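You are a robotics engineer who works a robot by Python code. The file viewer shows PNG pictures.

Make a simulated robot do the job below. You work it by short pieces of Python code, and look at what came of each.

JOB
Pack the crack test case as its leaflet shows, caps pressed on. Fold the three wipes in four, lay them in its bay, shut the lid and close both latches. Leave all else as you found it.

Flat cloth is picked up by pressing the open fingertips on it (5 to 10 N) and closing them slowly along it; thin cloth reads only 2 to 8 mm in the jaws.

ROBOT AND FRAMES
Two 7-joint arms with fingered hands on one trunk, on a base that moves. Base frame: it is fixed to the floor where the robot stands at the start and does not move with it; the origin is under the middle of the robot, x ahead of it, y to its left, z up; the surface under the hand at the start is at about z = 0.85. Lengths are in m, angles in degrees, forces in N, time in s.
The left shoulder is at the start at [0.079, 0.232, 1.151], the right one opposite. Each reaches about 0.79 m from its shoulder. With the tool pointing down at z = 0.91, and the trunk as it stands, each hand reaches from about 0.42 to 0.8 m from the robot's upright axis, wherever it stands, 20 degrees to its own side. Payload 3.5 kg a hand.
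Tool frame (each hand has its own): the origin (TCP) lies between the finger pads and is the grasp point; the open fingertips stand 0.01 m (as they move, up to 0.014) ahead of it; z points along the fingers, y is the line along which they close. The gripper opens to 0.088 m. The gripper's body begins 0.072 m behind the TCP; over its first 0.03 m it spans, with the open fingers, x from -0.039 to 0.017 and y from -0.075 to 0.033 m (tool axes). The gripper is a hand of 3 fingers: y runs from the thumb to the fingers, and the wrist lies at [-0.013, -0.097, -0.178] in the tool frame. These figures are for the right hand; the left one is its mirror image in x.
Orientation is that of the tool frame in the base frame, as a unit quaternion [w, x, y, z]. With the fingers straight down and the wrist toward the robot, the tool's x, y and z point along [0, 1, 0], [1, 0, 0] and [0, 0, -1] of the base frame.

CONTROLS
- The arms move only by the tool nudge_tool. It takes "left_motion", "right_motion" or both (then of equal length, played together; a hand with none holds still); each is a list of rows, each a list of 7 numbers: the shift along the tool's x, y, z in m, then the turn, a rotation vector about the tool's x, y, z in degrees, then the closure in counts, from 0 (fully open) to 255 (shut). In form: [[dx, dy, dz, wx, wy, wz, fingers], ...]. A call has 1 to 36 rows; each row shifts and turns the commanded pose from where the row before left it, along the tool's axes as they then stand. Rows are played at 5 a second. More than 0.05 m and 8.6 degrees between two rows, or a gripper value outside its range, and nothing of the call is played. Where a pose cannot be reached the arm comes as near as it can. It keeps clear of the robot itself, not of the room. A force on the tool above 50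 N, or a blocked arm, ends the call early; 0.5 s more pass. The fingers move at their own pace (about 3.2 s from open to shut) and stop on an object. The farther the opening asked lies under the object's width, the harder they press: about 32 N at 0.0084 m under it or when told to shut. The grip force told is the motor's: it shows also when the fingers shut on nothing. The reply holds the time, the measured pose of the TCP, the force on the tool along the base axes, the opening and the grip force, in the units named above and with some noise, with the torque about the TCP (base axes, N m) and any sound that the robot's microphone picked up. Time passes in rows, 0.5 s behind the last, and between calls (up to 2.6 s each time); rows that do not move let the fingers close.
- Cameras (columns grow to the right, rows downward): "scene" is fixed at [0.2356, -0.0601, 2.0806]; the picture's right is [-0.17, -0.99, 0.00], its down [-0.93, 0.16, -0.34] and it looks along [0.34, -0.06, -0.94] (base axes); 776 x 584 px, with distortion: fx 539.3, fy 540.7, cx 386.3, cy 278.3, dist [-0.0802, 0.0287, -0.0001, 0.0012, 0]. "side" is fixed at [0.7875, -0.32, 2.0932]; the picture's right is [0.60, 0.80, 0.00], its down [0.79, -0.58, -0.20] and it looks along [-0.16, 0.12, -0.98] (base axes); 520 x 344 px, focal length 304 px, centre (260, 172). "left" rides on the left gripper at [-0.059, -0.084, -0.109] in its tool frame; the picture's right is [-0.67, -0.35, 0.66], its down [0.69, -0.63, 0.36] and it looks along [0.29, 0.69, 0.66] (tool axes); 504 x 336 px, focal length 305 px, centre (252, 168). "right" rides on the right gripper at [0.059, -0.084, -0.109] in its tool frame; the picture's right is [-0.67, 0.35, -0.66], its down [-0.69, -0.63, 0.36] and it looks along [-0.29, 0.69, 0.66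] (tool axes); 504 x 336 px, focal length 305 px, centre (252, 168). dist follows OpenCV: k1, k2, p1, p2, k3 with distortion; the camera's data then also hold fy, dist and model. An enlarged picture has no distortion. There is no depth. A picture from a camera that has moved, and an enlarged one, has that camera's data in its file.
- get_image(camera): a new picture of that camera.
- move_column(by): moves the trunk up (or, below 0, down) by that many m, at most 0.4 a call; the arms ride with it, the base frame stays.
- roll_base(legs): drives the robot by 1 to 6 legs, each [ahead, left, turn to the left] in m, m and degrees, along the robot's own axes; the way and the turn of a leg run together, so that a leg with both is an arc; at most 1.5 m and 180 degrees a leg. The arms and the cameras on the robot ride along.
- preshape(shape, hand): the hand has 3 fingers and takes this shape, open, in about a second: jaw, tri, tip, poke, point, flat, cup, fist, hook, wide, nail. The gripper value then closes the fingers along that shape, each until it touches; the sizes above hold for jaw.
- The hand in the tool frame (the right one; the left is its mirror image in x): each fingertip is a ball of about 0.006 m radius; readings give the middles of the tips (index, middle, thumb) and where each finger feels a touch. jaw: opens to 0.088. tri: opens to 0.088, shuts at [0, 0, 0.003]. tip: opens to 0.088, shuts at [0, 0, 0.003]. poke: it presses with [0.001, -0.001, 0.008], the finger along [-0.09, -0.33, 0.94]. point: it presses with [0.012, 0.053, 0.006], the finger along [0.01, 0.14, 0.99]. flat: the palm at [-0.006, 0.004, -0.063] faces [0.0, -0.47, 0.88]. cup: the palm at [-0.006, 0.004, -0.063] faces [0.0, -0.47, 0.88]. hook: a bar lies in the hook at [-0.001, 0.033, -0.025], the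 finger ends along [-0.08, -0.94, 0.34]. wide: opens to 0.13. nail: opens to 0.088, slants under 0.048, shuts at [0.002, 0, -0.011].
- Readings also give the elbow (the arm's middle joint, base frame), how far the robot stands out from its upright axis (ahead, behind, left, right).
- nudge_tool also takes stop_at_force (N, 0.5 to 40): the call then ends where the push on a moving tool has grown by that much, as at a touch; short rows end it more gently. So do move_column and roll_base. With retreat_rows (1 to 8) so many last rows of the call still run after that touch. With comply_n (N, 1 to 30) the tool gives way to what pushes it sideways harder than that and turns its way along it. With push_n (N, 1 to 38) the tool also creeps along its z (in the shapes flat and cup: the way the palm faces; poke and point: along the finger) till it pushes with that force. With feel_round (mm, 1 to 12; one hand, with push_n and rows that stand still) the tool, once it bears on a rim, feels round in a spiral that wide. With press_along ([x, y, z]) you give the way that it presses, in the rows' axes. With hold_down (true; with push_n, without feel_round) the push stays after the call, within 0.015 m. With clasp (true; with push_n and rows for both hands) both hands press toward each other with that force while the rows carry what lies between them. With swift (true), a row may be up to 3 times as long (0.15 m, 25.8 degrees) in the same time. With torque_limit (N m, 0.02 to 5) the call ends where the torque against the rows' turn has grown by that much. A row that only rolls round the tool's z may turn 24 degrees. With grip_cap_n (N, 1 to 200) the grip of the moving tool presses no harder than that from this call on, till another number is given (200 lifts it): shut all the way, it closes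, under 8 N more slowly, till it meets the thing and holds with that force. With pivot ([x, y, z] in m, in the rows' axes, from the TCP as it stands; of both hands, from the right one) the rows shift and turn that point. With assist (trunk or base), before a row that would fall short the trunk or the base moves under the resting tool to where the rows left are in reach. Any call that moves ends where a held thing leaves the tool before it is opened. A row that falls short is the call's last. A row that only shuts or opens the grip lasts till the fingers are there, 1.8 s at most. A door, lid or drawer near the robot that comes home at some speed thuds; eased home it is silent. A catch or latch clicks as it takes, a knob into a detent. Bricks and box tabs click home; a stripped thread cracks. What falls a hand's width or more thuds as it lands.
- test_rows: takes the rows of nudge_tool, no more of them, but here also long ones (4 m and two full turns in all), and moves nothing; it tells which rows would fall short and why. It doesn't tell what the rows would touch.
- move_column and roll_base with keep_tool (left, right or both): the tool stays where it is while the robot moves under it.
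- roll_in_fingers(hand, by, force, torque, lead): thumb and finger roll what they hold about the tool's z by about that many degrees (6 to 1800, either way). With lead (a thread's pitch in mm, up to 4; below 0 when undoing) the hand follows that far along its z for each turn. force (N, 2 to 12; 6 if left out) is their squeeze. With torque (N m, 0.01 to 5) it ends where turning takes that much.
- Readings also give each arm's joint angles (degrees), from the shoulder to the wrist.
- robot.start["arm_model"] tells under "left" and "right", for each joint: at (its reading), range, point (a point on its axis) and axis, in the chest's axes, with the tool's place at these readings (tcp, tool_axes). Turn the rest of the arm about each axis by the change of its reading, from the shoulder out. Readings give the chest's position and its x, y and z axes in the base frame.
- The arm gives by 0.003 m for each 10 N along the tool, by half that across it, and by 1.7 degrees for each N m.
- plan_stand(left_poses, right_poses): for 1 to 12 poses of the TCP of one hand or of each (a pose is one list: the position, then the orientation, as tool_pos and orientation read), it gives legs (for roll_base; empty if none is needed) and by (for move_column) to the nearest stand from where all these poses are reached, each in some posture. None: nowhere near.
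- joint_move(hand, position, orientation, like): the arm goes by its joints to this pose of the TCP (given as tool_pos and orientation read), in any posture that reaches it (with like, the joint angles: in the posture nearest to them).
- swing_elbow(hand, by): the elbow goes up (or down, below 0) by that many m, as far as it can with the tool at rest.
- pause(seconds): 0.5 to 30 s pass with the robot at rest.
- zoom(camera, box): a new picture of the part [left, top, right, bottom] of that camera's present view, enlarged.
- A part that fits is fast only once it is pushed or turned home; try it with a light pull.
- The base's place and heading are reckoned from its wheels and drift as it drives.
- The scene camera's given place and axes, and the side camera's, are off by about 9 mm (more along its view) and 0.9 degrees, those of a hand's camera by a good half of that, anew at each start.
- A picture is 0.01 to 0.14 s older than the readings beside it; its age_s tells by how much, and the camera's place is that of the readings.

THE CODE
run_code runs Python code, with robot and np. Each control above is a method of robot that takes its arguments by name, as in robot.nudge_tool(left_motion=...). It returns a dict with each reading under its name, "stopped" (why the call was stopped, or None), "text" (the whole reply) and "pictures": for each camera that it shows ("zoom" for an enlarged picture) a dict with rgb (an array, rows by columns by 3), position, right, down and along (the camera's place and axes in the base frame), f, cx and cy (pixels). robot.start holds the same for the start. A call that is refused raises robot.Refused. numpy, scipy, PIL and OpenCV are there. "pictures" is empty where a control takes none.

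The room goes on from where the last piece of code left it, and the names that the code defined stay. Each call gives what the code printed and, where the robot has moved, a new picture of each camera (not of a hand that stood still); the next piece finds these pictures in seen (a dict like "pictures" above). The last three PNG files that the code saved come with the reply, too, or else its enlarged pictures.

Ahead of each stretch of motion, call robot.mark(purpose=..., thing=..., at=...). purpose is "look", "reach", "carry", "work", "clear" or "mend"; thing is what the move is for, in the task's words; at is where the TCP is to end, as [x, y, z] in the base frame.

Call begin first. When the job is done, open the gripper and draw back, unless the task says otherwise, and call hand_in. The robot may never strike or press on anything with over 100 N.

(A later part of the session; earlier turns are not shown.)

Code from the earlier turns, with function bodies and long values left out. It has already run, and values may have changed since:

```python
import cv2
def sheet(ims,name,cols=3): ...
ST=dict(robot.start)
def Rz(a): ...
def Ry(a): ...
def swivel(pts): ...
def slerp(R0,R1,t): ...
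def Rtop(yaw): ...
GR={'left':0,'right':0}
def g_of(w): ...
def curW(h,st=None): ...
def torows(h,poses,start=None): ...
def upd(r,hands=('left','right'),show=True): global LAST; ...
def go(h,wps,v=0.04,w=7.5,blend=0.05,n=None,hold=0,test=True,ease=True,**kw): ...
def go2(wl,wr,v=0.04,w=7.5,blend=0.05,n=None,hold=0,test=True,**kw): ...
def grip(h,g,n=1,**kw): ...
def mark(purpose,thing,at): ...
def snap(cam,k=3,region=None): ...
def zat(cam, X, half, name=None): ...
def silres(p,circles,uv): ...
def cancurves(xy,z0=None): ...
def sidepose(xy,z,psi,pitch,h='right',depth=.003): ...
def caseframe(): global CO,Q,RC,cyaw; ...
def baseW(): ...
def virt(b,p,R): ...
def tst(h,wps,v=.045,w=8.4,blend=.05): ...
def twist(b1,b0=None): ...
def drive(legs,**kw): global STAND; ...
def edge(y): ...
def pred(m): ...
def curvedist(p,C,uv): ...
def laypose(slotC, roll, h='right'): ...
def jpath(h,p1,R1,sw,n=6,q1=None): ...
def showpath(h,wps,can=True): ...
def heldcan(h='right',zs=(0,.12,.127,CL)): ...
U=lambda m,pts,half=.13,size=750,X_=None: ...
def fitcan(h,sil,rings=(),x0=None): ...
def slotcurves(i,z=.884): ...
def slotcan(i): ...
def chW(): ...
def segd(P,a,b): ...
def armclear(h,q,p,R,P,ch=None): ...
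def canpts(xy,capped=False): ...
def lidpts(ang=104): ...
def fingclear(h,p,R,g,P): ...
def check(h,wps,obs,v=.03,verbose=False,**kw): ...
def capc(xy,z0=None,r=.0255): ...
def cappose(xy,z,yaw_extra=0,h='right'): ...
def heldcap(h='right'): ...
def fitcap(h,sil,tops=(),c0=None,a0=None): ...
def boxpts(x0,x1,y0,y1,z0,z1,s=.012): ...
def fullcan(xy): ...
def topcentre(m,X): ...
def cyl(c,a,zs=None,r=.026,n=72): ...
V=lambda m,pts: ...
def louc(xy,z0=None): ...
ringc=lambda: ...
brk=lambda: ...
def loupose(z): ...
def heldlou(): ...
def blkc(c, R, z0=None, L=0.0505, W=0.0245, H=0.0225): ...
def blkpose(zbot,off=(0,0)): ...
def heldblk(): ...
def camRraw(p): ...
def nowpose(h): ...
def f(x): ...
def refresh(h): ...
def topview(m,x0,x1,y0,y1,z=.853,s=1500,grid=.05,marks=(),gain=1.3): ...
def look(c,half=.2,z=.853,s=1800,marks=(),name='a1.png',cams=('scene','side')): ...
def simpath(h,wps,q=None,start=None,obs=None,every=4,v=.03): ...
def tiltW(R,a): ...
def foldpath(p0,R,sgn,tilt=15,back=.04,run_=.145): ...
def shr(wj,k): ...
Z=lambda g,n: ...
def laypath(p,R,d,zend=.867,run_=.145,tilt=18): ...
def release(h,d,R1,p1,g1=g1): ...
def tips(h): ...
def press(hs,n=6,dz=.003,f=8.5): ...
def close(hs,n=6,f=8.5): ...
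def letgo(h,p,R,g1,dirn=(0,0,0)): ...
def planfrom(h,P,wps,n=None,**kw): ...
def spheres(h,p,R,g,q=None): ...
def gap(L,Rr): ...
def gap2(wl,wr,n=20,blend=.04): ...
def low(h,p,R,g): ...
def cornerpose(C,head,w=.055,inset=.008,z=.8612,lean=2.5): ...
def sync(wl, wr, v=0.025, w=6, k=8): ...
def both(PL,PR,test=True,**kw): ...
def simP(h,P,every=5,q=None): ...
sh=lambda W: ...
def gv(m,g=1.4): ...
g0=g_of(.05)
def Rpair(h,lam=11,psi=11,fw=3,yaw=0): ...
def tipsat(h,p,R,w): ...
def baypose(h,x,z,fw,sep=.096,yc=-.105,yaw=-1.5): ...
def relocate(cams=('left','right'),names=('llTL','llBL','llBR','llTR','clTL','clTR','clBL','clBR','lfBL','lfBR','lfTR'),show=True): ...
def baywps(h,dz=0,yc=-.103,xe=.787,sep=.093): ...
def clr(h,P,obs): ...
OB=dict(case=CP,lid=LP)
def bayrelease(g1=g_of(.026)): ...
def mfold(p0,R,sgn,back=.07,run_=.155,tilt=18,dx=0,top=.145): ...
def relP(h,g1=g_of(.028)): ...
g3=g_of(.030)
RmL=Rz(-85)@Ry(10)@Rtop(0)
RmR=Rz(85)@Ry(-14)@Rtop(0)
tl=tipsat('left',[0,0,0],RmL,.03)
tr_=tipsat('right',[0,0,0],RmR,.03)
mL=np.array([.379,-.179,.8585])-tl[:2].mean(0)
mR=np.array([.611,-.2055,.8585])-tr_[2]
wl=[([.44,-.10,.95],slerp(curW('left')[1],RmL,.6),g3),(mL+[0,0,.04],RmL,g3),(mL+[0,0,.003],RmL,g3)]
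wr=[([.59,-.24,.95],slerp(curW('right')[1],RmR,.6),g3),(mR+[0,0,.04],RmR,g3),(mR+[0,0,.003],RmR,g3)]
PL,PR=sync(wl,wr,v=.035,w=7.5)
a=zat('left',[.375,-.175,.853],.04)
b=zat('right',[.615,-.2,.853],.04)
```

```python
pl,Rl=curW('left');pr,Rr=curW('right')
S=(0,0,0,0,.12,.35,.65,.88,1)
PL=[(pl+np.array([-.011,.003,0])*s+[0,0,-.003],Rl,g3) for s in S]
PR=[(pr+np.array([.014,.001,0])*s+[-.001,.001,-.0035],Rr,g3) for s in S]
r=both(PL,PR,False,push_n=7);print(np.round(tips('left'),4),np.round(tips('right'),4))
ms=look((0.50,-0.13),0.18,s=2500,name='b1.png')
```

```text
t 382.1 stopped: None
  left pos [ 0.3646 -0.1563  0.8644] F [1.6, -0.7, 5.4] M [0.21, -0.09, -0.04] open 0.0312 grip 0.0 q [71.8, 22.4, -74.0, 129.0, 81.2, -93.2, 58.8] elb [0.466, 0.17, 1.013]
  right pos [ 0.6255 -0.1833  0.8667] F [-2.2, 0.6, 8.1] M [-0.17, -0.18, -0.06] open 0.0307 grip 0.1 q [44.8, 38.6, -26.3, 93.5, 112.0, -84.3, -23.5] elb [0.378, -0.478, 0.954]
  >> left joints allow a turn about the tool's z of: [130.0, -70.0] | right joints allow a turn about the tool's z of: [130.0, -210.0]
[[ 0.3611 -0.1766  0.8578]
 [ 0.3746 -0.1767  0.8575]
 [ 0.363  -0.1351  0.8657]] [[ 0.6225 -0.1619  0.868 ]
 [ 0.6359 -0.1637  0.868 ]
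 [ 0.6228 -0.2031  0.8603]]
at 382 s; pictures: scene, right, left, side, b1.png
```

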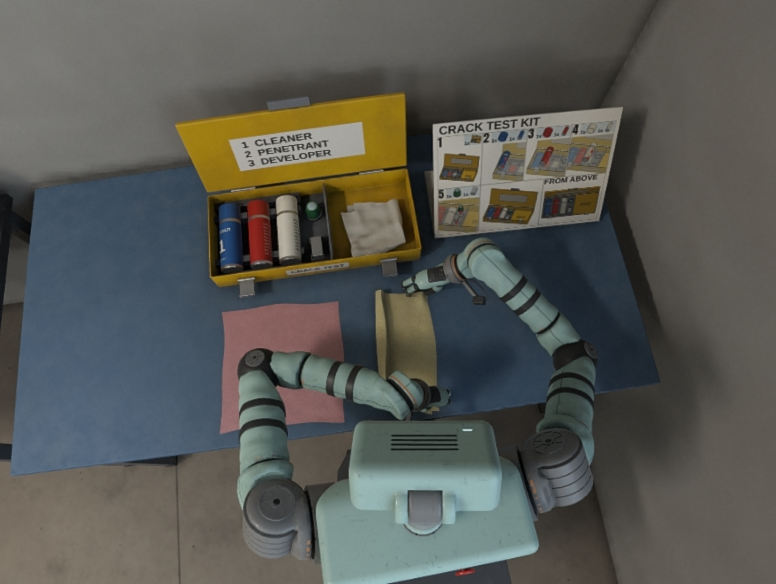

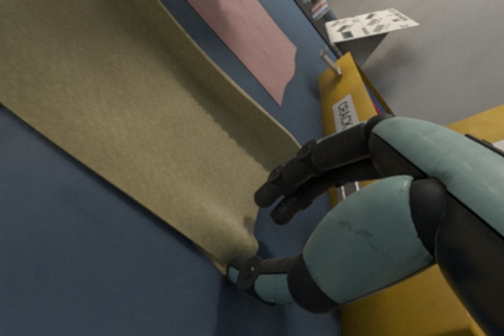

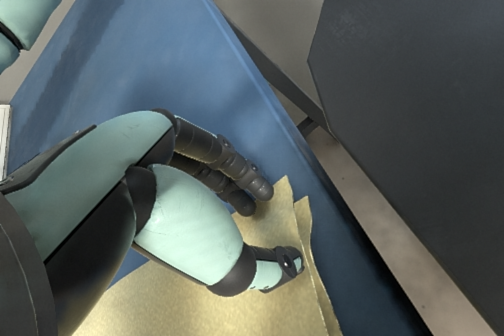

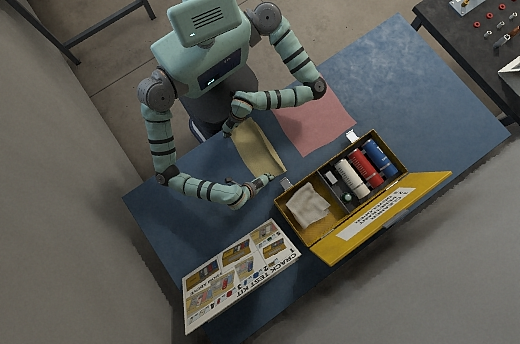

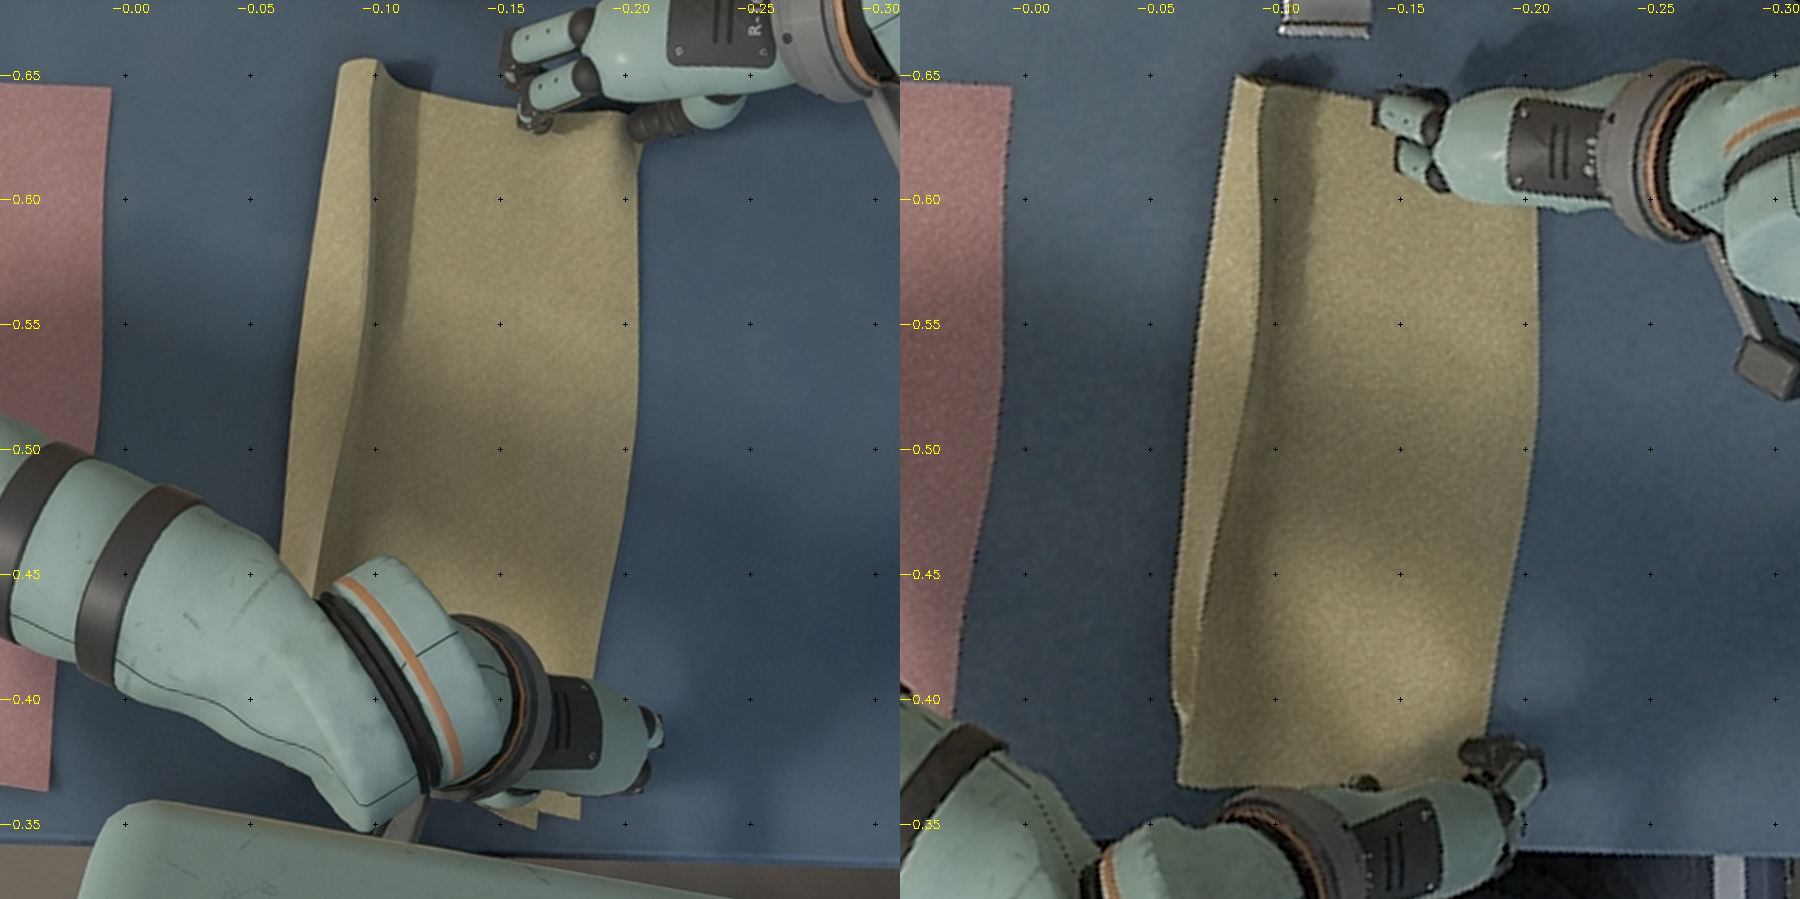

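```python
pl,Rl=curW('left');pr,Rr=curW('right')
yw=-4;RL_=Rpair('left',12,12,.3,yw);RR_=Rpair('right',12,12,.3,yw)
cY=np.array([.497,-.131,.8645]);e=Rz(yw)@[0,1,0];a=cY+e*.047;b=cY-e*.047
wl=[(pl+[0,0,.012],Rl),(pl+[.015,.01,.06],Rtop(-75)),(a+[0,.03,.065],RL_,g0)]
wr=[(pr+[0,0,.012],Rr),(pr+[-.01,-.01,.06],Rtop(72)),(b+[0,-.03,.065],RR_,g0)]
wl2=[(a,RL_),(a+[.008,0,.04],RL_),(a+[.06,.01,.15],RL_)];wr2=[(b,RR_),(b+[.008,0,.04],RR_),(b+[.06,.01,.15],RR_)]
PL,PR=sync(wl+wl2,wr+wr2,v=.035,w=7.5);print(len(PL),min(gap(x,y) for x,y in zip(PL,PR)),clr('right',PR,OB))
simP('left',PL,3);simP('right',PR,3)
print(robot.test_rows(left_motion=torows('left',PL),right_motion=torows('right',PR))['text'].split('\n')[0])
```

```text
21 (0.017, 'cam', 'cam') {'case': (0.021, 'f', 0), 'lid': (0.282, 'palm', 0)}
l 2 [ 0.374 -0.15   0.907] [ 73.  27. -69. 135.  81. -93.  66.] e0.000 elb [0.47 0.2  1.03]
l 5 [ 0.407 -0.126  0.926] [ 70.  34. -64. 140.  75. -95.  80.] e0.000 elb [0.46 0.24 1.03]
l 8 [ 0.447 -0.095  0.927] [ 66.  40. -61. 141.  72. -99.  95.] e0.000 elb [0.45 0.27 1.03]
l 11 [ 0.487 -0.064  0.929] [  64.   45.  -59.  140.   71. -105.  112.] e0.000 elb [0.44 0.3  1.03]
l 14 [ 0.502 -0.079  0.883] [  59.   39.  -63.  134.   60. -104.  115.] e0.000 elb [0.43 0.28 0.99]
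l 17 [ 0.532 -0.08   0.954] [  69.   41.  -55.  132.   76. -107.  115.] e0.000 elb [0.45 0.27 1.05]
l 20 [ 0.56  -0.074  1.014] [  77.   44.  -50.  126.   87. -107.  111.] e0.000 elb [0.47 0.27 1.09]
r 2 [ 0.619 -0.19   0.909] [ 51.  45. -31. 102. 107. -86.  -3.] e0.000 elb [ 0.41 -0.49  0.99]
r 5 [ 0.588 -0.197  0.927] [ 50.  52. -33. 117.  95. -85.  29.] e0.000 elb [ 0.39 -0.52  1.01]
r 8 [ 0.548 -0.201  0.928] [ 45.  56. -33. 132.  81. -87.  62.] e0.000 elb [ 0.37 -0.54  1.01]
r 11 [ 0.507 -0.206  0.929] [  43.   56.  -36.  144.   73. -103.  100.] e0.006 elb [ 0.36 -0.54  1.  ]
r 14 [ 0.495 -0.183  0.883] [  36.   45.  -42.  144.   60. -112.  108.] e0.000 elb [ 0.34 -0.51  0.94]
r 17 [ 0.525 -0.173  0.954] [  50.   44.  -36.  141.   81. -124.  116.] e0.000 elb [ 0.4  -0.49  0.98]
r 20 [ 0.554 -0.168  1.014] [  62.   45.  -33.  135.   94. -127.  119.] e0.000 elb [ 0.44 -0.48  1.04]
right hand would fall short: row 13 (row 13: joint 4 at its end (1 is at the shoulder); short by 0.013 m and 5.0 degrees; another posture of the arm reaches the last pose; with assist the robot looks for a place from which the rows are in reach)
at 382 s; pictures: scene, side
```

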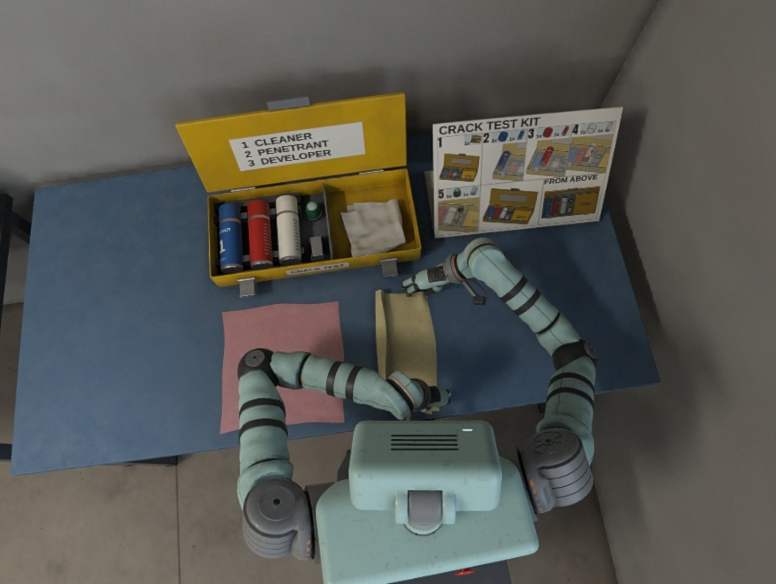

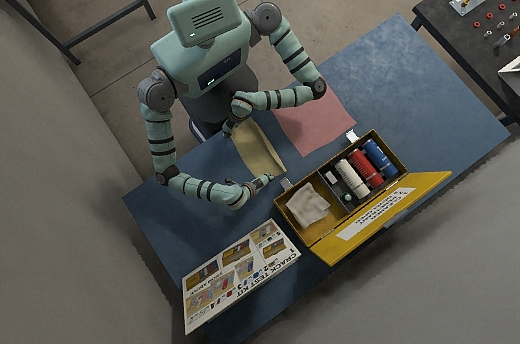

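```python
mark('reach','yellow wipe',b)
r=robot.move_column(by=.05);upd(r);print(ST['chest position'],ST['chest axes'])
ms=look((0.50,-0.13),0.18,s=2500,name='b1.png')
```

```text
t 383.3 stopped: None
  left pos [ 0.3653 -0.1559  0.912 ] F [-1.6, -2.4, 2.1] M [0.36, -0.21, 0.0] open 0.0312 grip 0.1 q [85.4, 25.7, -86.8, 126.3, 77.8, -71.1, 58.1] elb [0.475, 0.166, 1.153]
  right pos [ 0.627  -0.1841  0.9134] F [-0.7, 0.6, 0.4] M [-0.03, -0.11, -0.07] open 0.0307 grip 0.1 q [47.3, 41.7, -35.7, 88.0, 116.3, -76.1, -30.2] elb [0.377, -0.486, 1.034]
[0.1188, -0.0916, 1.1867] [[0.9948, -0.0024, -0.1022], [0.0025, 1.0, 0.001], [0.1022, -0.0012, 0.9948]]
at 383 s; pictures: scene, right, left, side, b1.png
```

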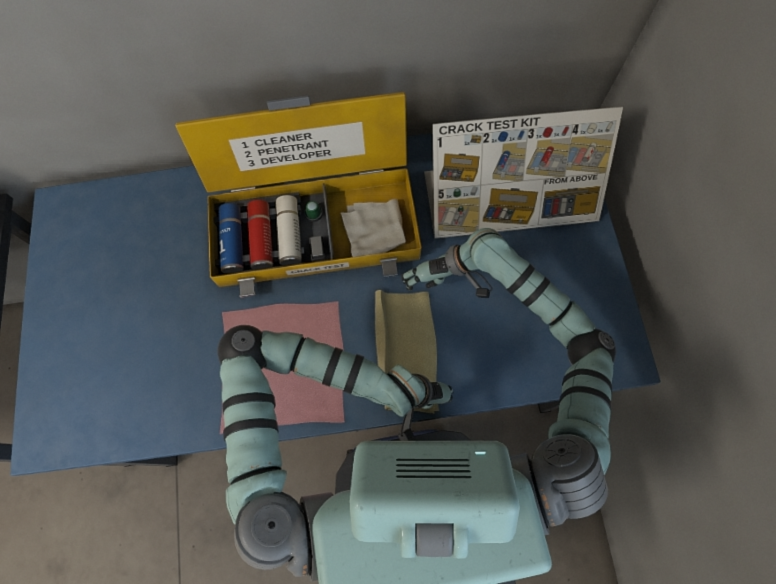

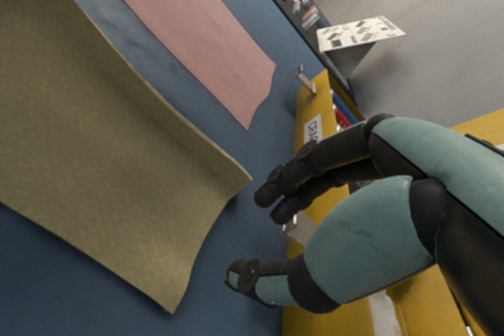

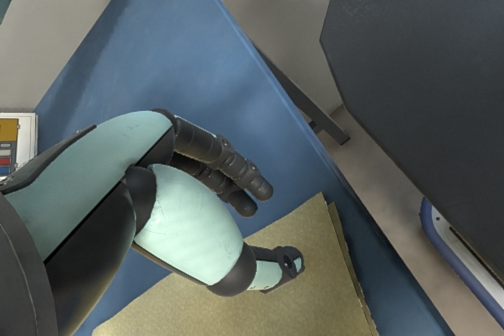

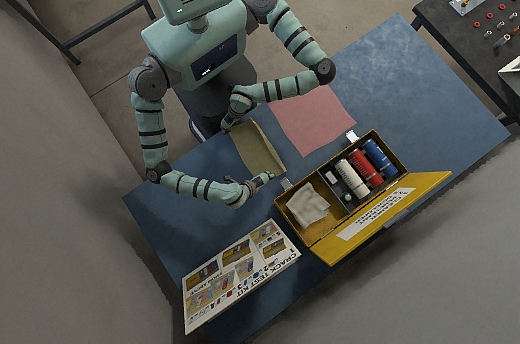

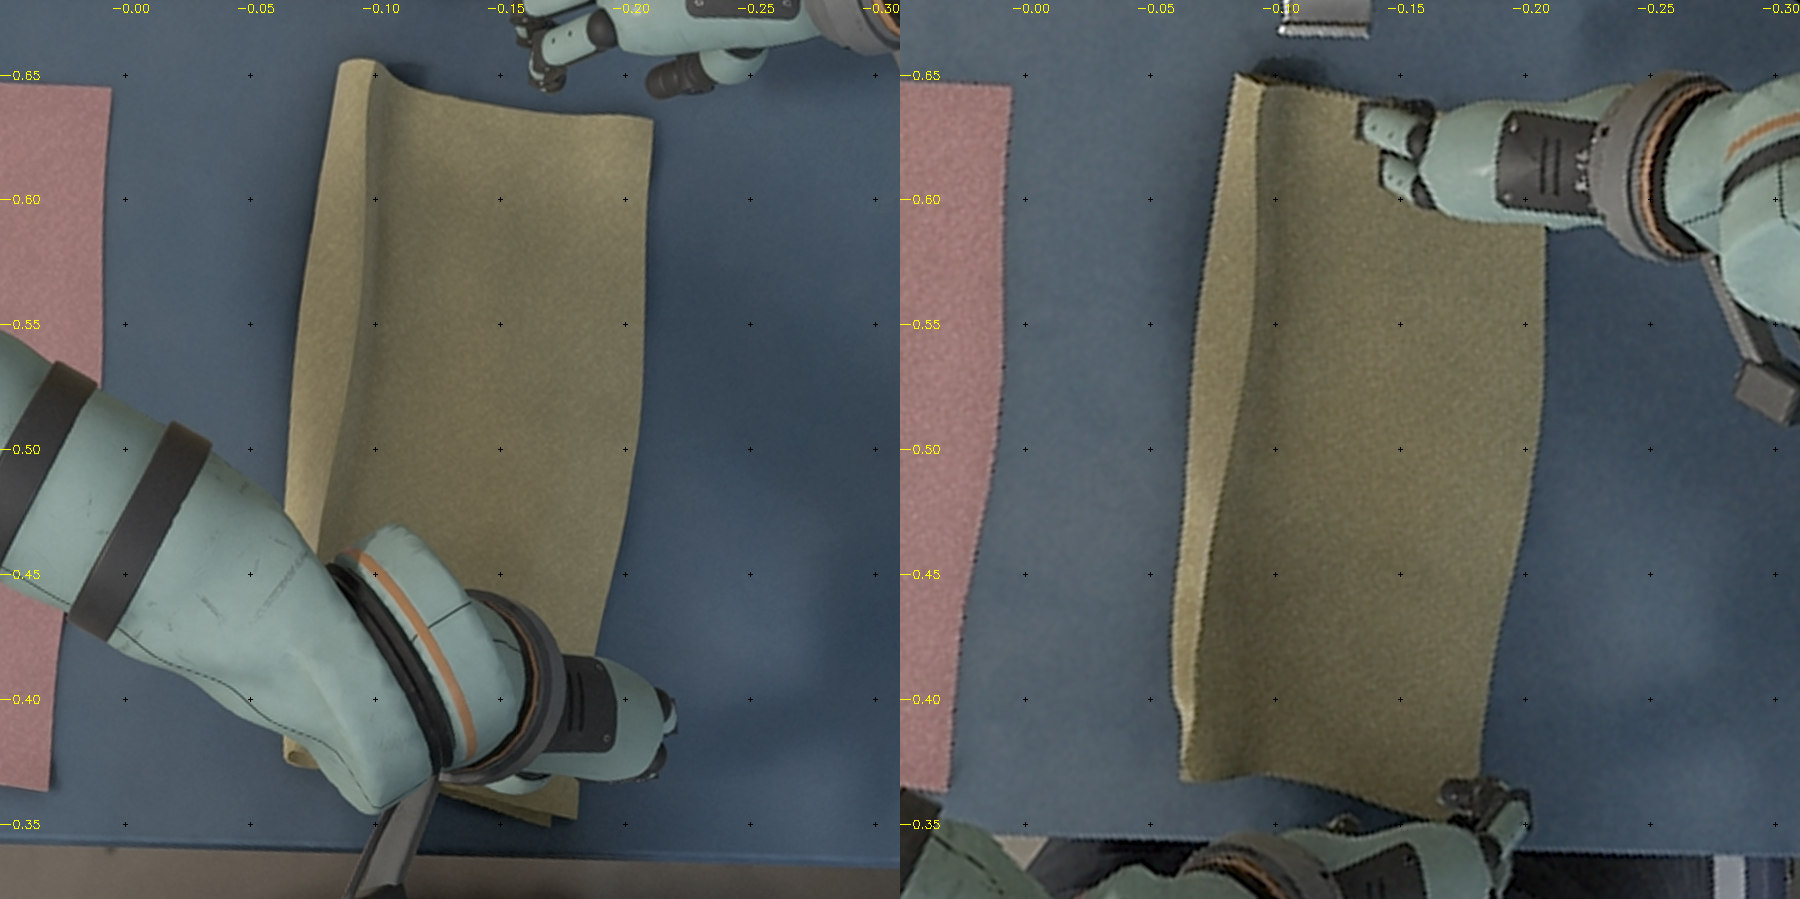

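```python
pl,Rl=curW('left');pr,Rr=curW('right')
yw=-6.5;RL_=Rpair('left',12,12,.3,yw);RR_=Rpair('right',12,12,.3,yw)
cY=np.array([.5045,-.1325,.8645]);e=Rz(yw)@[0,1,0];a=cY+e*.049;b=cY-e*.049
wl=[(pl+[.04,.03,.02],Rtop(-65)),(a-e*.012+[0,0,.055],RL_,g0),(a-e*.016+[0,0,.022],RL_,g0),(a+[0,0,.005],RL_,g0)]
wr=[(pr+[-.02,-.03,.02],Rtop(62)),(b-e*.025+[.005,0,.055],RR_,g0),(b-e*.016+[0,0,.022],RR_,g0),(b+[0,0,.005],RR_,g0)]
P1=sync(wl[:2],wr[:2],v=.035,w=7.5)
PL,PR=sync(wl,wr,v=.016,w=7.5);print(len(PL),min(gap(x,y) for x,y in zip(PL,PR)),clr('right',PR,OB))
simP('left',PL);simP('right',PR)
r=both(PL,PR)
mark('work','yellow wipe',b)
r=press(['left','right'],n=6,dz=.003,f=9);print(np.round(tips('left'),4),np.round(tips('right'),4))
ms=look((0.50,-0.13),0.17,s=2600,name='b1.png')
```

```text
17 (0.021, 'cam', 'cam') {'case': (0.034, 'f', 0), 'lid': (0.288, 'f', 0)}
l 4 [ 0.411 -0.125  0.93 ] [ 78.  38. -83. 134.  62. -75.  79.] e0.000 elb [0.46 0.24 1.13]
l 9 [ 0.477 -0.105  0.923] [ 70.  41. -78. 130.  56. -83. 103.] e0.000 elb [0.44 0.27 1.11]
l 14 [ 0.509 -0.093  0.881] [ 64.  39. -78. 123.  48. -84. 113.] e0.000 elb [0.43 0.27 1.07]
l 16 [ 0.51  -0.084  0.87 ] [ 62.  41. -79. 123.  45. -81. 112.] e0.000 elb [0.42 0.28 1.07]
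r 4 [ 0.601 -0.213  0.932] [ 49.  53. -43. 108.  92. -72.  16.] e0.000 elb [ 0.38 -0.52  1.07]
r 9 [ 0.533 -0.208  0.924] [ 38.  55. -43. 132.  62. -83.  77.] e0.000 elb [ 0.33 -0.54  1.04]
r 14 [ 0.498 -0.191  0.881] [ 30.  46. -49. 136.  46. -97. 102.] e0.000 elb [ 0.31 -0.52  0.99]
r 16 [ 0.499 -0.181  0.87 ] [ 30.  44. -51. 134.  43. -97. 102.] e0.000 elb [ 0.31 -0.51  0.98]
t 387.1 stopped: None
  left pos [ 0.5092 -0.0833  0.8703] F [1.4, -2.2, 1.8] M [0.38, -0.01, -0.07] open 0.0494 grip 0.1 q [61.7, 41.2, -78.8, 124.0, 45.1, -81.7, 111.7] elb [0.418, 0.277, 1.07]
  right pos [ 0.4983 -0.1812  0.8705] F [0.4, 0.2, 0.2] M [0.08, 0.02, 0.07] open 0.0499 grip 0.1 q [29.2, 43.8, -50.2, 134.4, 43.3, -97.7, 101.8] elb [0.296, -0.51, 0.98]
  >> left joints allow a turn about the tool's z of: [200.0, -50.0] | right joints allow a turn about the tool's z of: [60.0, -60.0]
t 388.7 stopped: None
  left pos [ 0.5084 -0.0853  0.8633] F [1.5, 2.5, 4.3] M [-0.1, 0.17, -0.15] open 0.0497 grip 0.0 q [61.0, 40.3, -79.1, 122.8, 44.4, -81.7, 111.9] elb [0.417, 0.274, 1.0651]
  right pos [ 0.4985 -0.1794  0.8636] F [0.1, -1.9, 7.3] M [0.02, 0.12, 0.0] open 0.0497 grip 0.2 q [28.9, 43.3, -50.7, 133.2, 42.3, -96.5, 101.2] elb [0.295, -0.508, 0.978]
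  >> left joints allow a turn about the tool's z of: [200.0, -50.0] | right joints allow a turn about the tool's z of: [60.0, -60.0]
['left_mean force: [-0.11, 0.95, 4.15]', 'right_mean force: [0.1, -1.95, 7.7]']
[[ 0.5362 -0.0993  0.8623]
 [ 0.5401 -0.0871  0.8594]
 [ 0.4781 -0.0761  0.8599]] [[ 0.5293 -0.1711  0.8636]
 [ 0.5296 -0.1847  0.8601]
 [ 0.4667 -0.1823  0.8598]]
at 389 s; pictures: scene, right, left, side, b1.png
```

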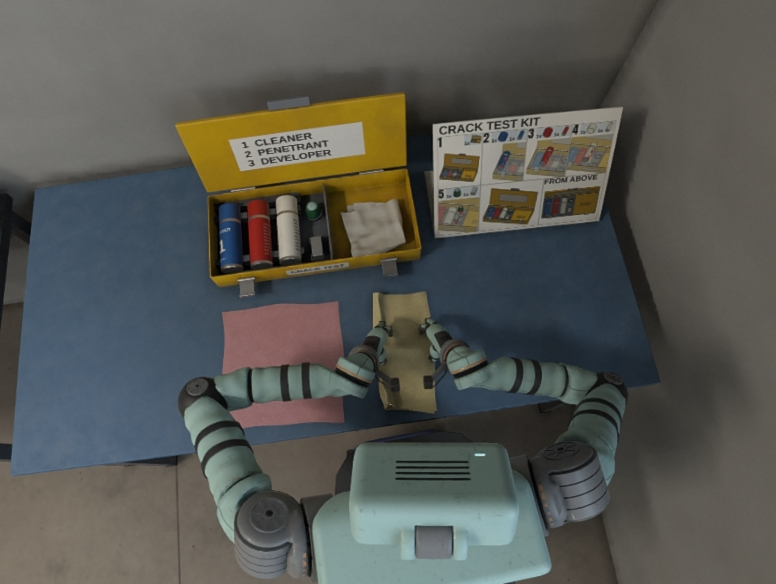

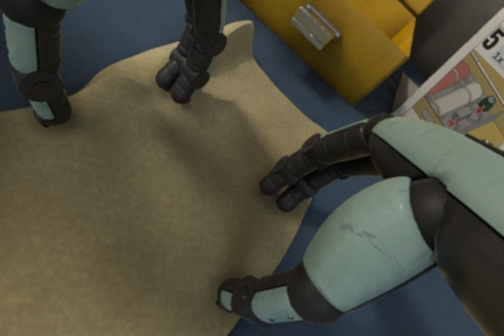

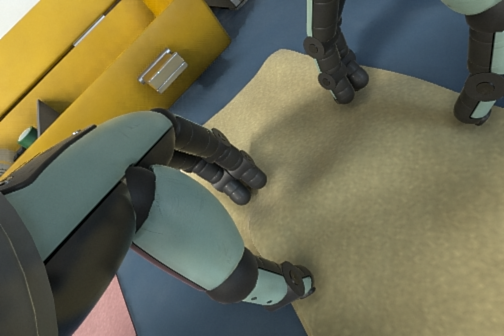

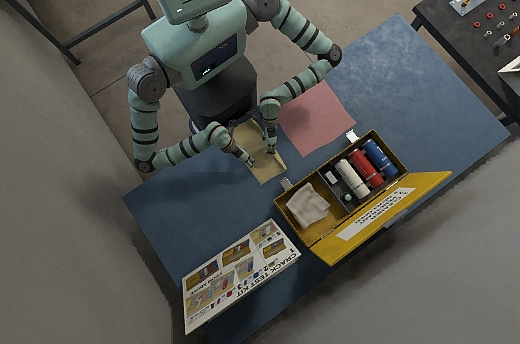

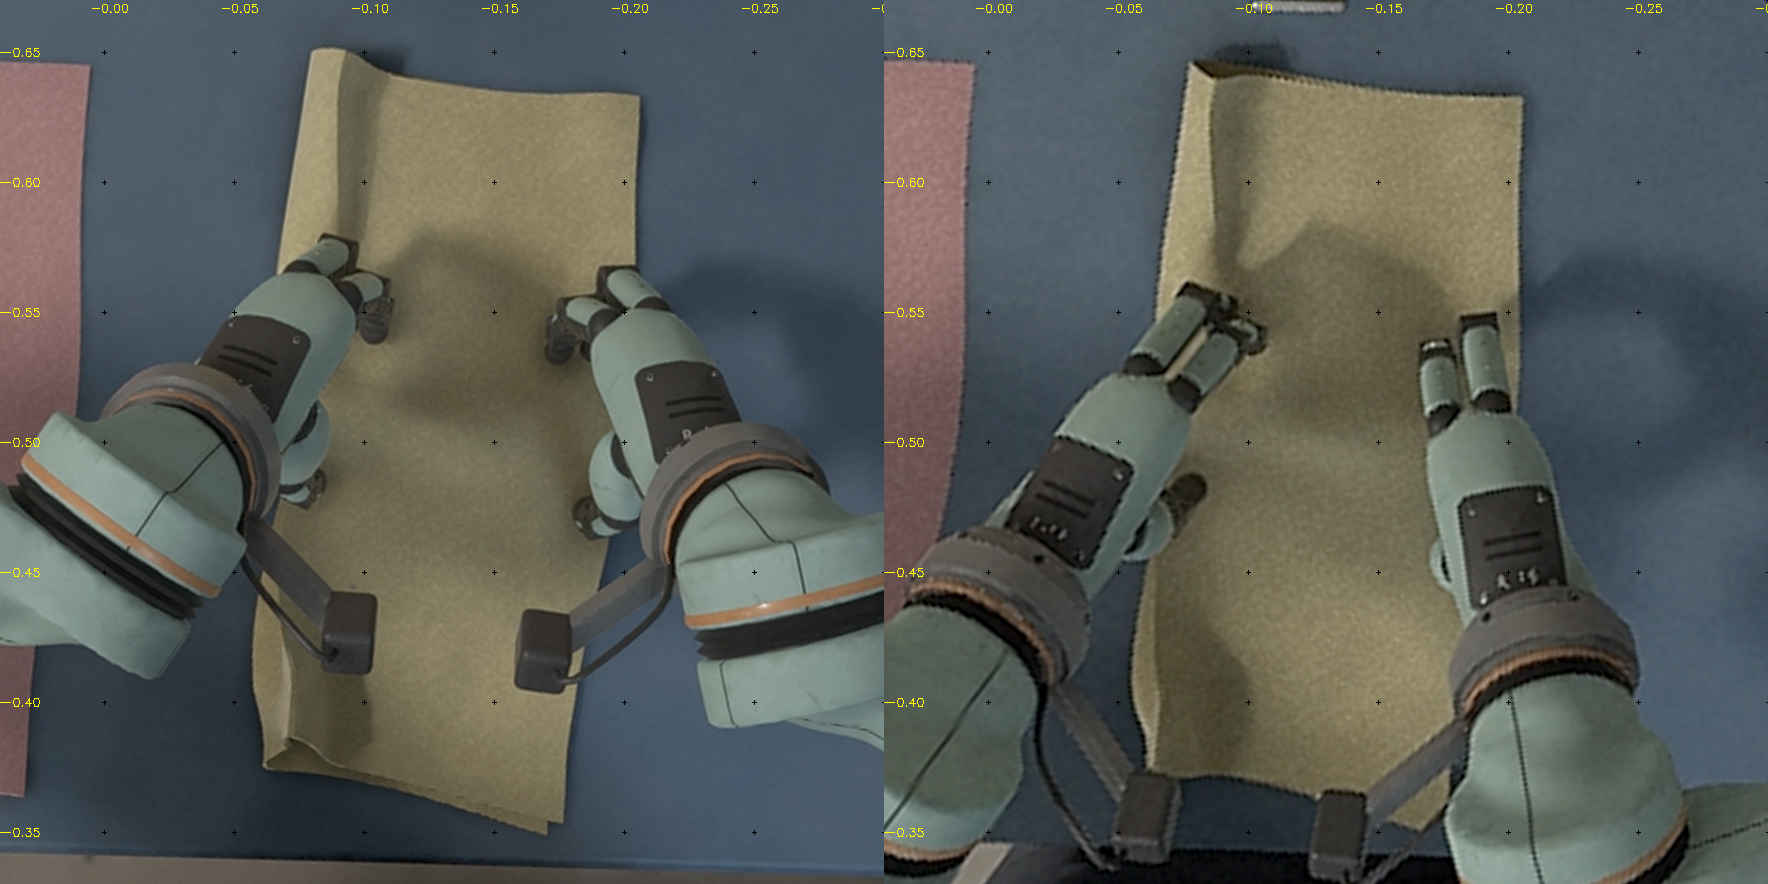

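```python
print(GR,g0,a,b,e)
for h in('left','right'): print(h,curW(h),tips(h),ST[h+'_ft_force'])
look((.5,-.13),.2,name='b1.png')
```

```text
{'left': 110, 'right': 110} 110 [ 0.51   -0.0838  0.8645] [ 0.499  -0.1812  0.8645] [0.1132 0.9936 0.    ]
left (array([ 0.5084, -0.0853,  0.8633]), array([[ 0.3107,  0.9503, -0.0189],
       [ 0.9288, -0.3078, -0.2062],
       [-0.2017,  0.0465, -0.9783]])) [[ 0.5362 -0.0993  0.8623]
 [ 0.5401 -0.0871  0.8594]
 [ 0.4781 -0.0761  0.8599]] [1.5, 2.5, 4.3]
right (array([ 0.4985, -0.1794,  0.8636]), array([[-0.1024,  0.9944,  0.0249],
       [ 0.9737,  0.0951,  0.2071],
       [ 0.2036,  0.0454, -0.978 ]])) [[ 0.5293 -0.1711  0.8636]
 [ 0.5296 -0.1847  0.8601]
 [ 0.4667 -0.1823  0.8598]] [0.1, -1.9, 7.3]
at 389 s; pictures: b1.png
```

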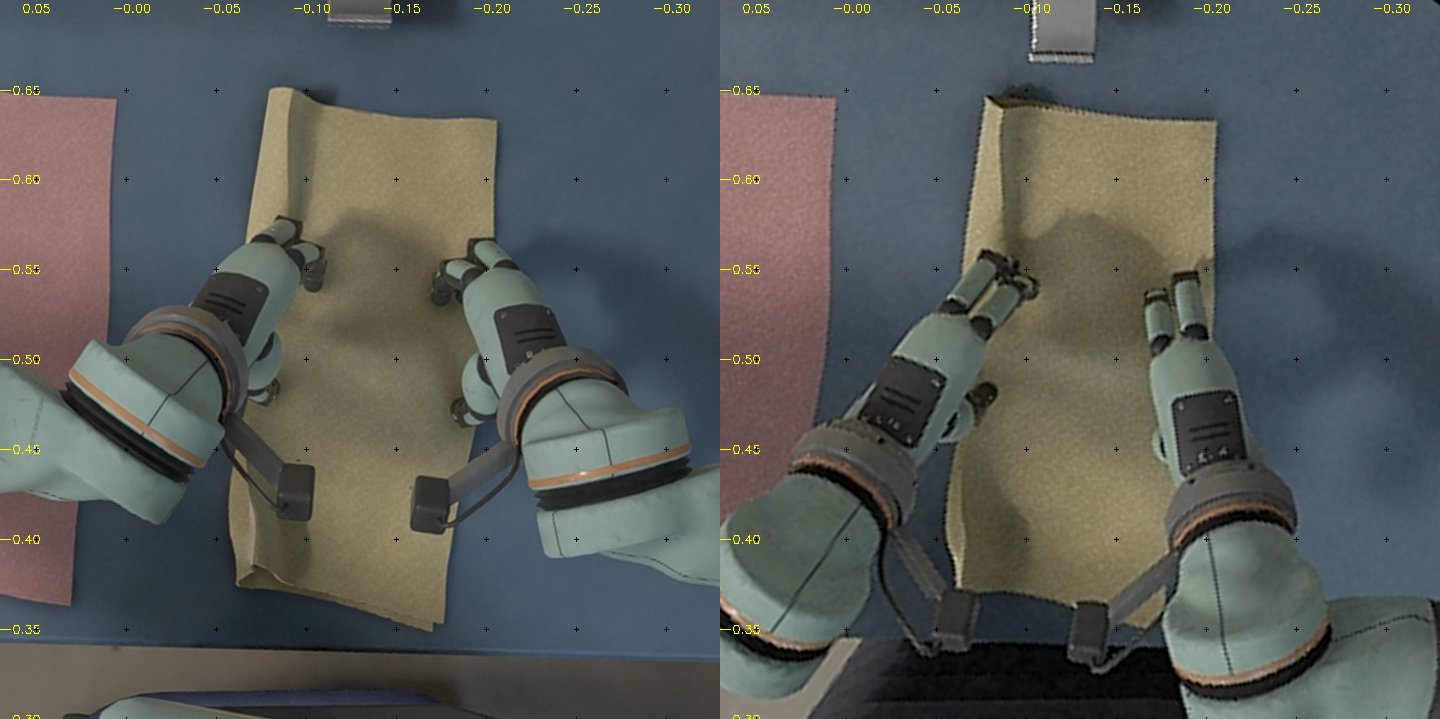

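```python
mark('work','yellow wipe',curW('right')[0])
press(['left','right'],n=4,dz=.0005,f=9)
close(['left','right'],n=10,f=9)
for h in('left','right'): print(h,tips(h))
look((.5,-.13),.2,name='b1.png')
```

```text
t 389.9 stopped: None
  left pos [ 0.5084 -0.0851  0.8628] F [1.4, 1.9, 8.5] M [-0.04, 0.3, -0.11] open 0.0489 grip 0.1 q [61.0, 40.3, -79.1, 122.7, 44.6, -81.5, 111.7] elb [0.417, 0.274, 1.0651]
  right pos [ 0.4982 -0.1792  0.864 ] F [-0.3, -1.6, 9.9] M [0.04, 0.22, 0.06] open 0.0515 grip 0.1 q [28.9, 43.3, -50.7, 133.2, 42.4, -96.5, 101.2] elb [0.295, -0.508, 0.978]
  >> left joints allow a turn about the tool's z of: [200.0, -50.0] | right joints allow a turn about the tool's z of: [60.0, -60.0]
['left_mean force: [1.42, 2.15, 8.83]', 'right_mean force: [0.12, -2.06, 9.75]']
t 395.8 stopped: None
  left pos [ 0.5087 -0.0859  0.8616] F [2.9, 1.0, 10.5] M [-0.12, 0.2, -0.15] open 0.006 grip 32.3 q [60.4, 40.0, -79.0, 122.6, 43.4, -81.5, 111.8] elb [0.416, 0.274, 1.062]
  right pos [ 0.4986 -0.1787  0.8625] F [1.7, -0.3, 10.8] M [0.13, -0.08, 0.04] open 0.0083 grip 32.1 q [28.5, 43.1, -50.9, 133.1, 41.0, -95.9, 100.9] elb [0.293, -0.507, 0.976]
  >> left joints allow a turn about the tool's z of: [210.0, -50.0] | right joints allow a turn about the tool's z of: [60.0, -60.0]
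['left_mean force: [1.62, -0.87, 8.88]', 'left_fingertips: [[-0.0051, 0.0083, 0.0034], [0.007, 0.0083, 0.0023], [-0.0009, -0.0045, 0.0013]]', 'right_mean force: [1.34, -0.47, 8.82]', 'right_fingertips: [[0.0059, 0.006, 0.0023], [-0.0087, 0.0101, 0.0016], [0.0006, -0.003, -0.0007]]']
left [[ 0.5149 -0.0939  0.8598]
 [ 0.5187 -0.0824  0.8584]
 [ 0.5041 -0.0856  0.8603]]
right [[ 0.504  -0.1719  0.8618]
 [ 0.5096 -0.1859  0.8597]
 [ 0.4955 -0.1785  0.8631]]
at 396 s; pictures: scene, right, left, side, b1.png
```

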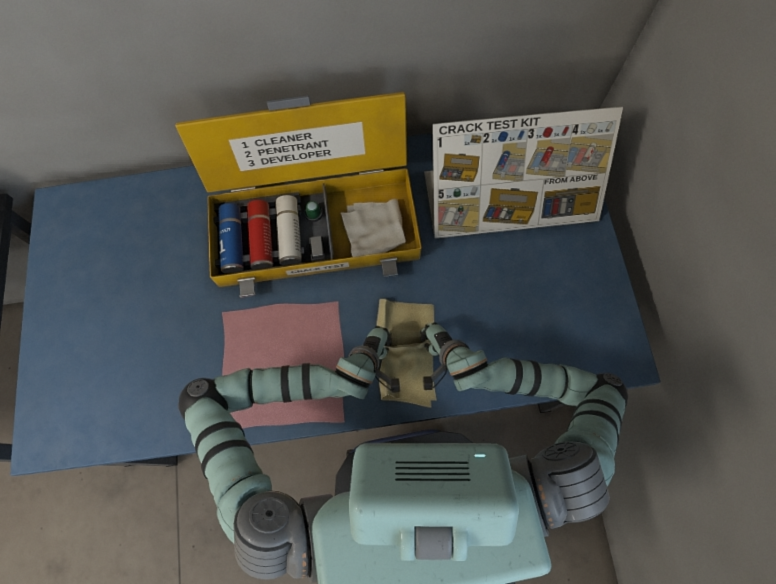

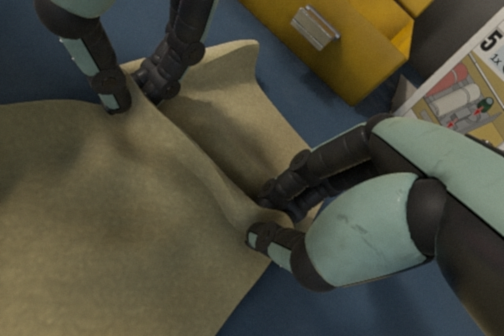

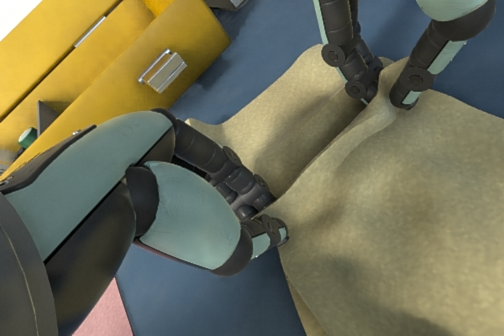

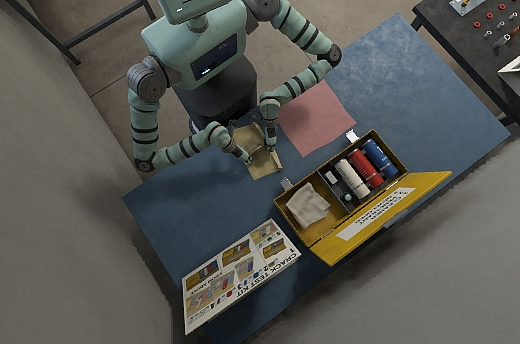

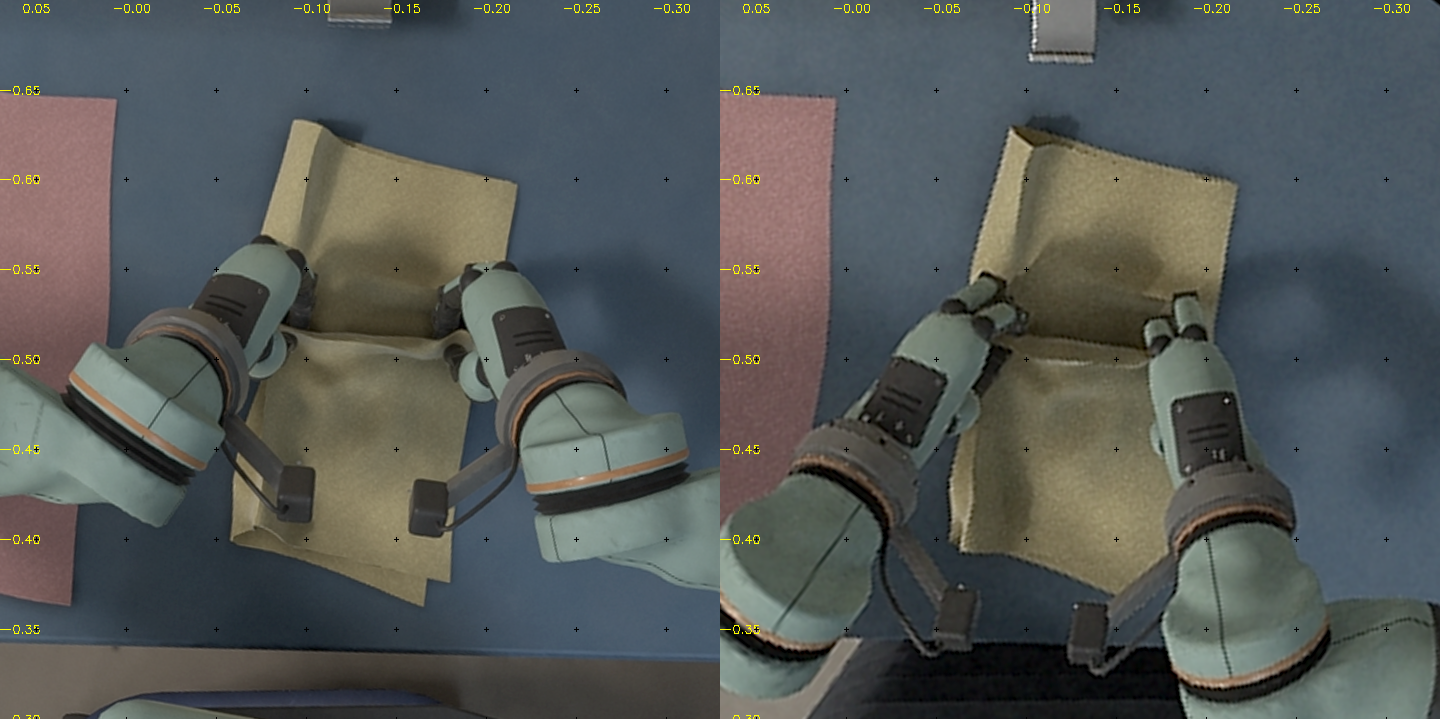

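```python
pl,Rl=curW('left');pr,Rr=curW('right');print(np.linalg.norm(pl-pr))
def liftw(h):
    p,R=curW(h);p=p+[0,0,-.002]
    return [(p+[.004,0,.03],R),baypose(h,.555,1.01,3,sep=.093,yc=-.128,yaw=-3),baypose(h,.62,1.07,6,sep=.093,yc=-.115)]
dz=.012
wl=liftw('left')+baywps('left',dz,xe=.784);wr=liftw('right')+baywps('right',dz,xe=.784)
PL,PR=sync(wl,wr,v=.03)
print(len(PL))
print(robot.test_rows(left_motion=torows('left',PL),right_motion=torows('right',PR))['text'])
print(clr('left',PL,OB),clr('right',PR,OB),min(gap(a_,b_) for a_,b_ in zip(PL,PR)))
simP('left',PL,3);simP('right',PR,3)
```

```text
0.0933905241445833
26
every row is in reach
left fingertips at the last pose, as now bent (base frame): [[0.787, -0.075, 0.897], [0.79, -0.063, 0.896], [0.776, -0.067, 0.894]]
right fingertips at the last pose, as now bent (base frame): [[0.783, -0.152, 0.898], [0.789, -0.166, 0.896], [0.773, -0.16, 0.897]]
{'case': (0.02, 't', 25), 'lid': (0.052, 'f', 19)} {'case': (0.02, 't', 25), 'lid': (0.052, 'f', 19)} (0.016, 'cam', 'cam')
l 2 [ 0.523 -0.085  0.918] [ 67.  42. -75. 125.  54. -86. 112.] e0.000 elb [0.43 0.28 1.1 ]
l 5 [ 0.555 -0.082  0.999] [ 77.  45. -68. 125.  68. -89. 112.] e0.000 elb [0.45 0.28 1.15]
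l 8 [ 0.613 -0.071  1.059] [ 83.  48. -64. 116.  75. -86. 103.] e0.000 elb [0.45 0.28 1.19]
l 11 [ 0.696 -0.064  1.072] [ 83.  44. -62.  98.  73. -76.  86.] e0.000 elb [0.46 0.26 1.19]
l 14 [ 0.783 -0.058  1.074] [ 85.  36. -60.  74.  72. -64.  67.] e0.000 elb [0.47 0.22 1.18]
l 17 [ 0.864 -0.057  1.046] [ 86.  24. -60.  46.  66. -43.  45.] e0.000 elb [0.48 0.16 1.17]
l 20 [ 0.871 -0.057  0.982] [ 82.  20. -64.  38.  61. -32.  43.] e0.000 elb [0.47 0.15 1.14]
l 23 [ 0.807 -0.057  0.922] [ 72.  27. -65.  63.  44. -41.  66.] e0.000 elb [0.46 0.2  1.09]
l 25 [ 0.785 -0.057  0.902] [ 69.  28. -65.  67.  43. -44.  69.] e0.000 elb [0.45 0.21 1.08]
r 2 [ 0.514 -0.178  0.919] [  35.   44.  -45.  136.   54. -104.  103.] e0.000 elb [ 0.33 -0.5   1.  ]
r 5 [ 0.55  -0.174  0.999] [  47.   45.  -38.  134.   72. -111.  104.] e0.000 elb [ 0.38 -0.49  1.04]
r 8 [ 0.61  -0.164  1.059] [  58.   42.  -34.  122.   77. -109.   96.] e0.000 elb [ 0.42 -0.47  1.08]
r 11 [ 0.693 -0.157  1.072] [ 63.  36. -33. 103.  70. -99.  79.] e0.000 elb [ 0.44 -0.44  1.09]
r 14 [ 0.781 -0.151  1.074] [ 70.  30. -33.  80.  62. -83.  62.] e0.000 elb [ 0.46 -0.39  1.1 ]
r 17 [ 0.862 -0.149  1.046] [ 75.  23. -35.  55.  51. -57.  44.] e0.000 elb [ 0.47 -0.35  1.12]
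r 20 [ 0.869 -0.149  0.982] [ 71.  20. -37.  49.  44. -44.  41.] e0.000 elb [ 0.46 -0.34  1.09]
r 23 [ 0.804 -0.149  0.922] [ 57.  23. -38.  69.  38. -54.  52.] e0.000 elb [ 0.43 -0.38  1.03]
r 25 [ 0.783 -0.149  0.902] [ 54.  24. -38.  73.  38. -56.  55.] e0.000 elb [ 0.42 -0.39  1.02]
at 396 s; pictures: scene, side
```

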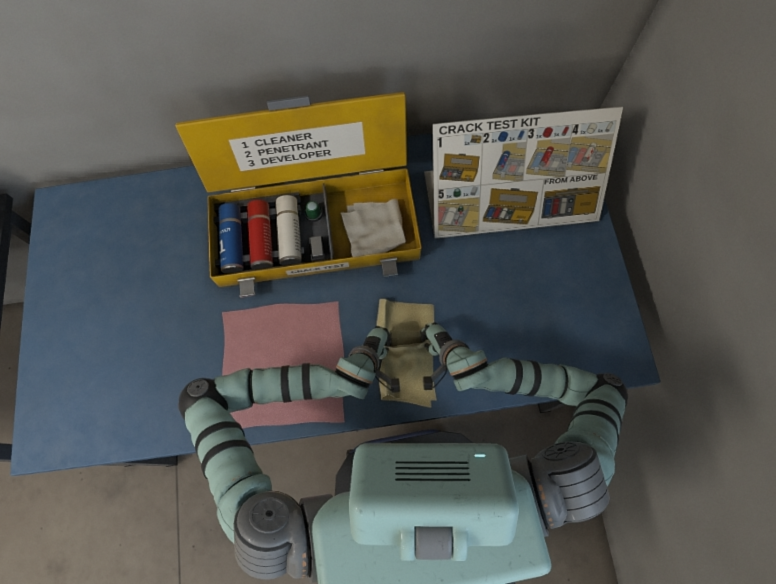

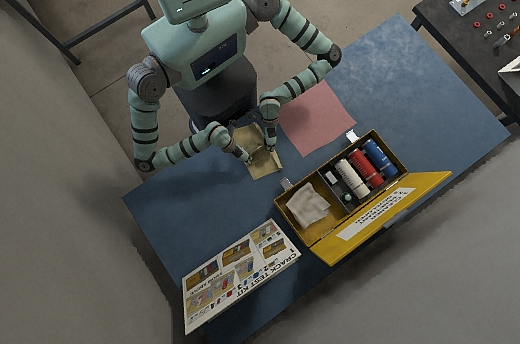

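```python
PL,PR=sync(liftw('left'),liftw('right'),v=.018)
print(len(PL))
mark('work','yellow wipe',PR[-1][0])
both(PL,PR)
ms=[zat('scene',np.array([.62,-.115,.98]),.16),zat('side',np.array([.62,-.115,.98]),.16),snap('left',2),snap('right',2)]
sheet([cv2.resize(gv(m,1.0),(900,640)) for m in ms],'b1.png',2)
```

```text
16
t 399.7 stopped: None
  left pos [ 0.6226 -0.0696  1.0656] F [-0.8, -1.8, 0.6] M [0.2, -0.14, 0.18] open 0.0052 grip 31.7 q [83.4, 48.2, -63.0, 115.0, 75.9, -85.1, 101.4] elb [0.448, 0.277, 1.194]
  right pos [ 0.6201 -0.1618  1.0661] F [1.4, -0.3, 0.8] M [0.13, 0.11, 0.09] open 0.0005 grip 32.3 q [59.9, 41.9, -34.0, 120.4, 78.4, -109.9, 95.8] elb [0.417, -0.47, 1.085]
  >> left joints allow a turn about the tool's z of: [140.0, -100.0] | right joints allow a turn about the tool's z of: [50.0, -140.0]
at 400 s; pictures: scene, right, left, side, b1.png
```

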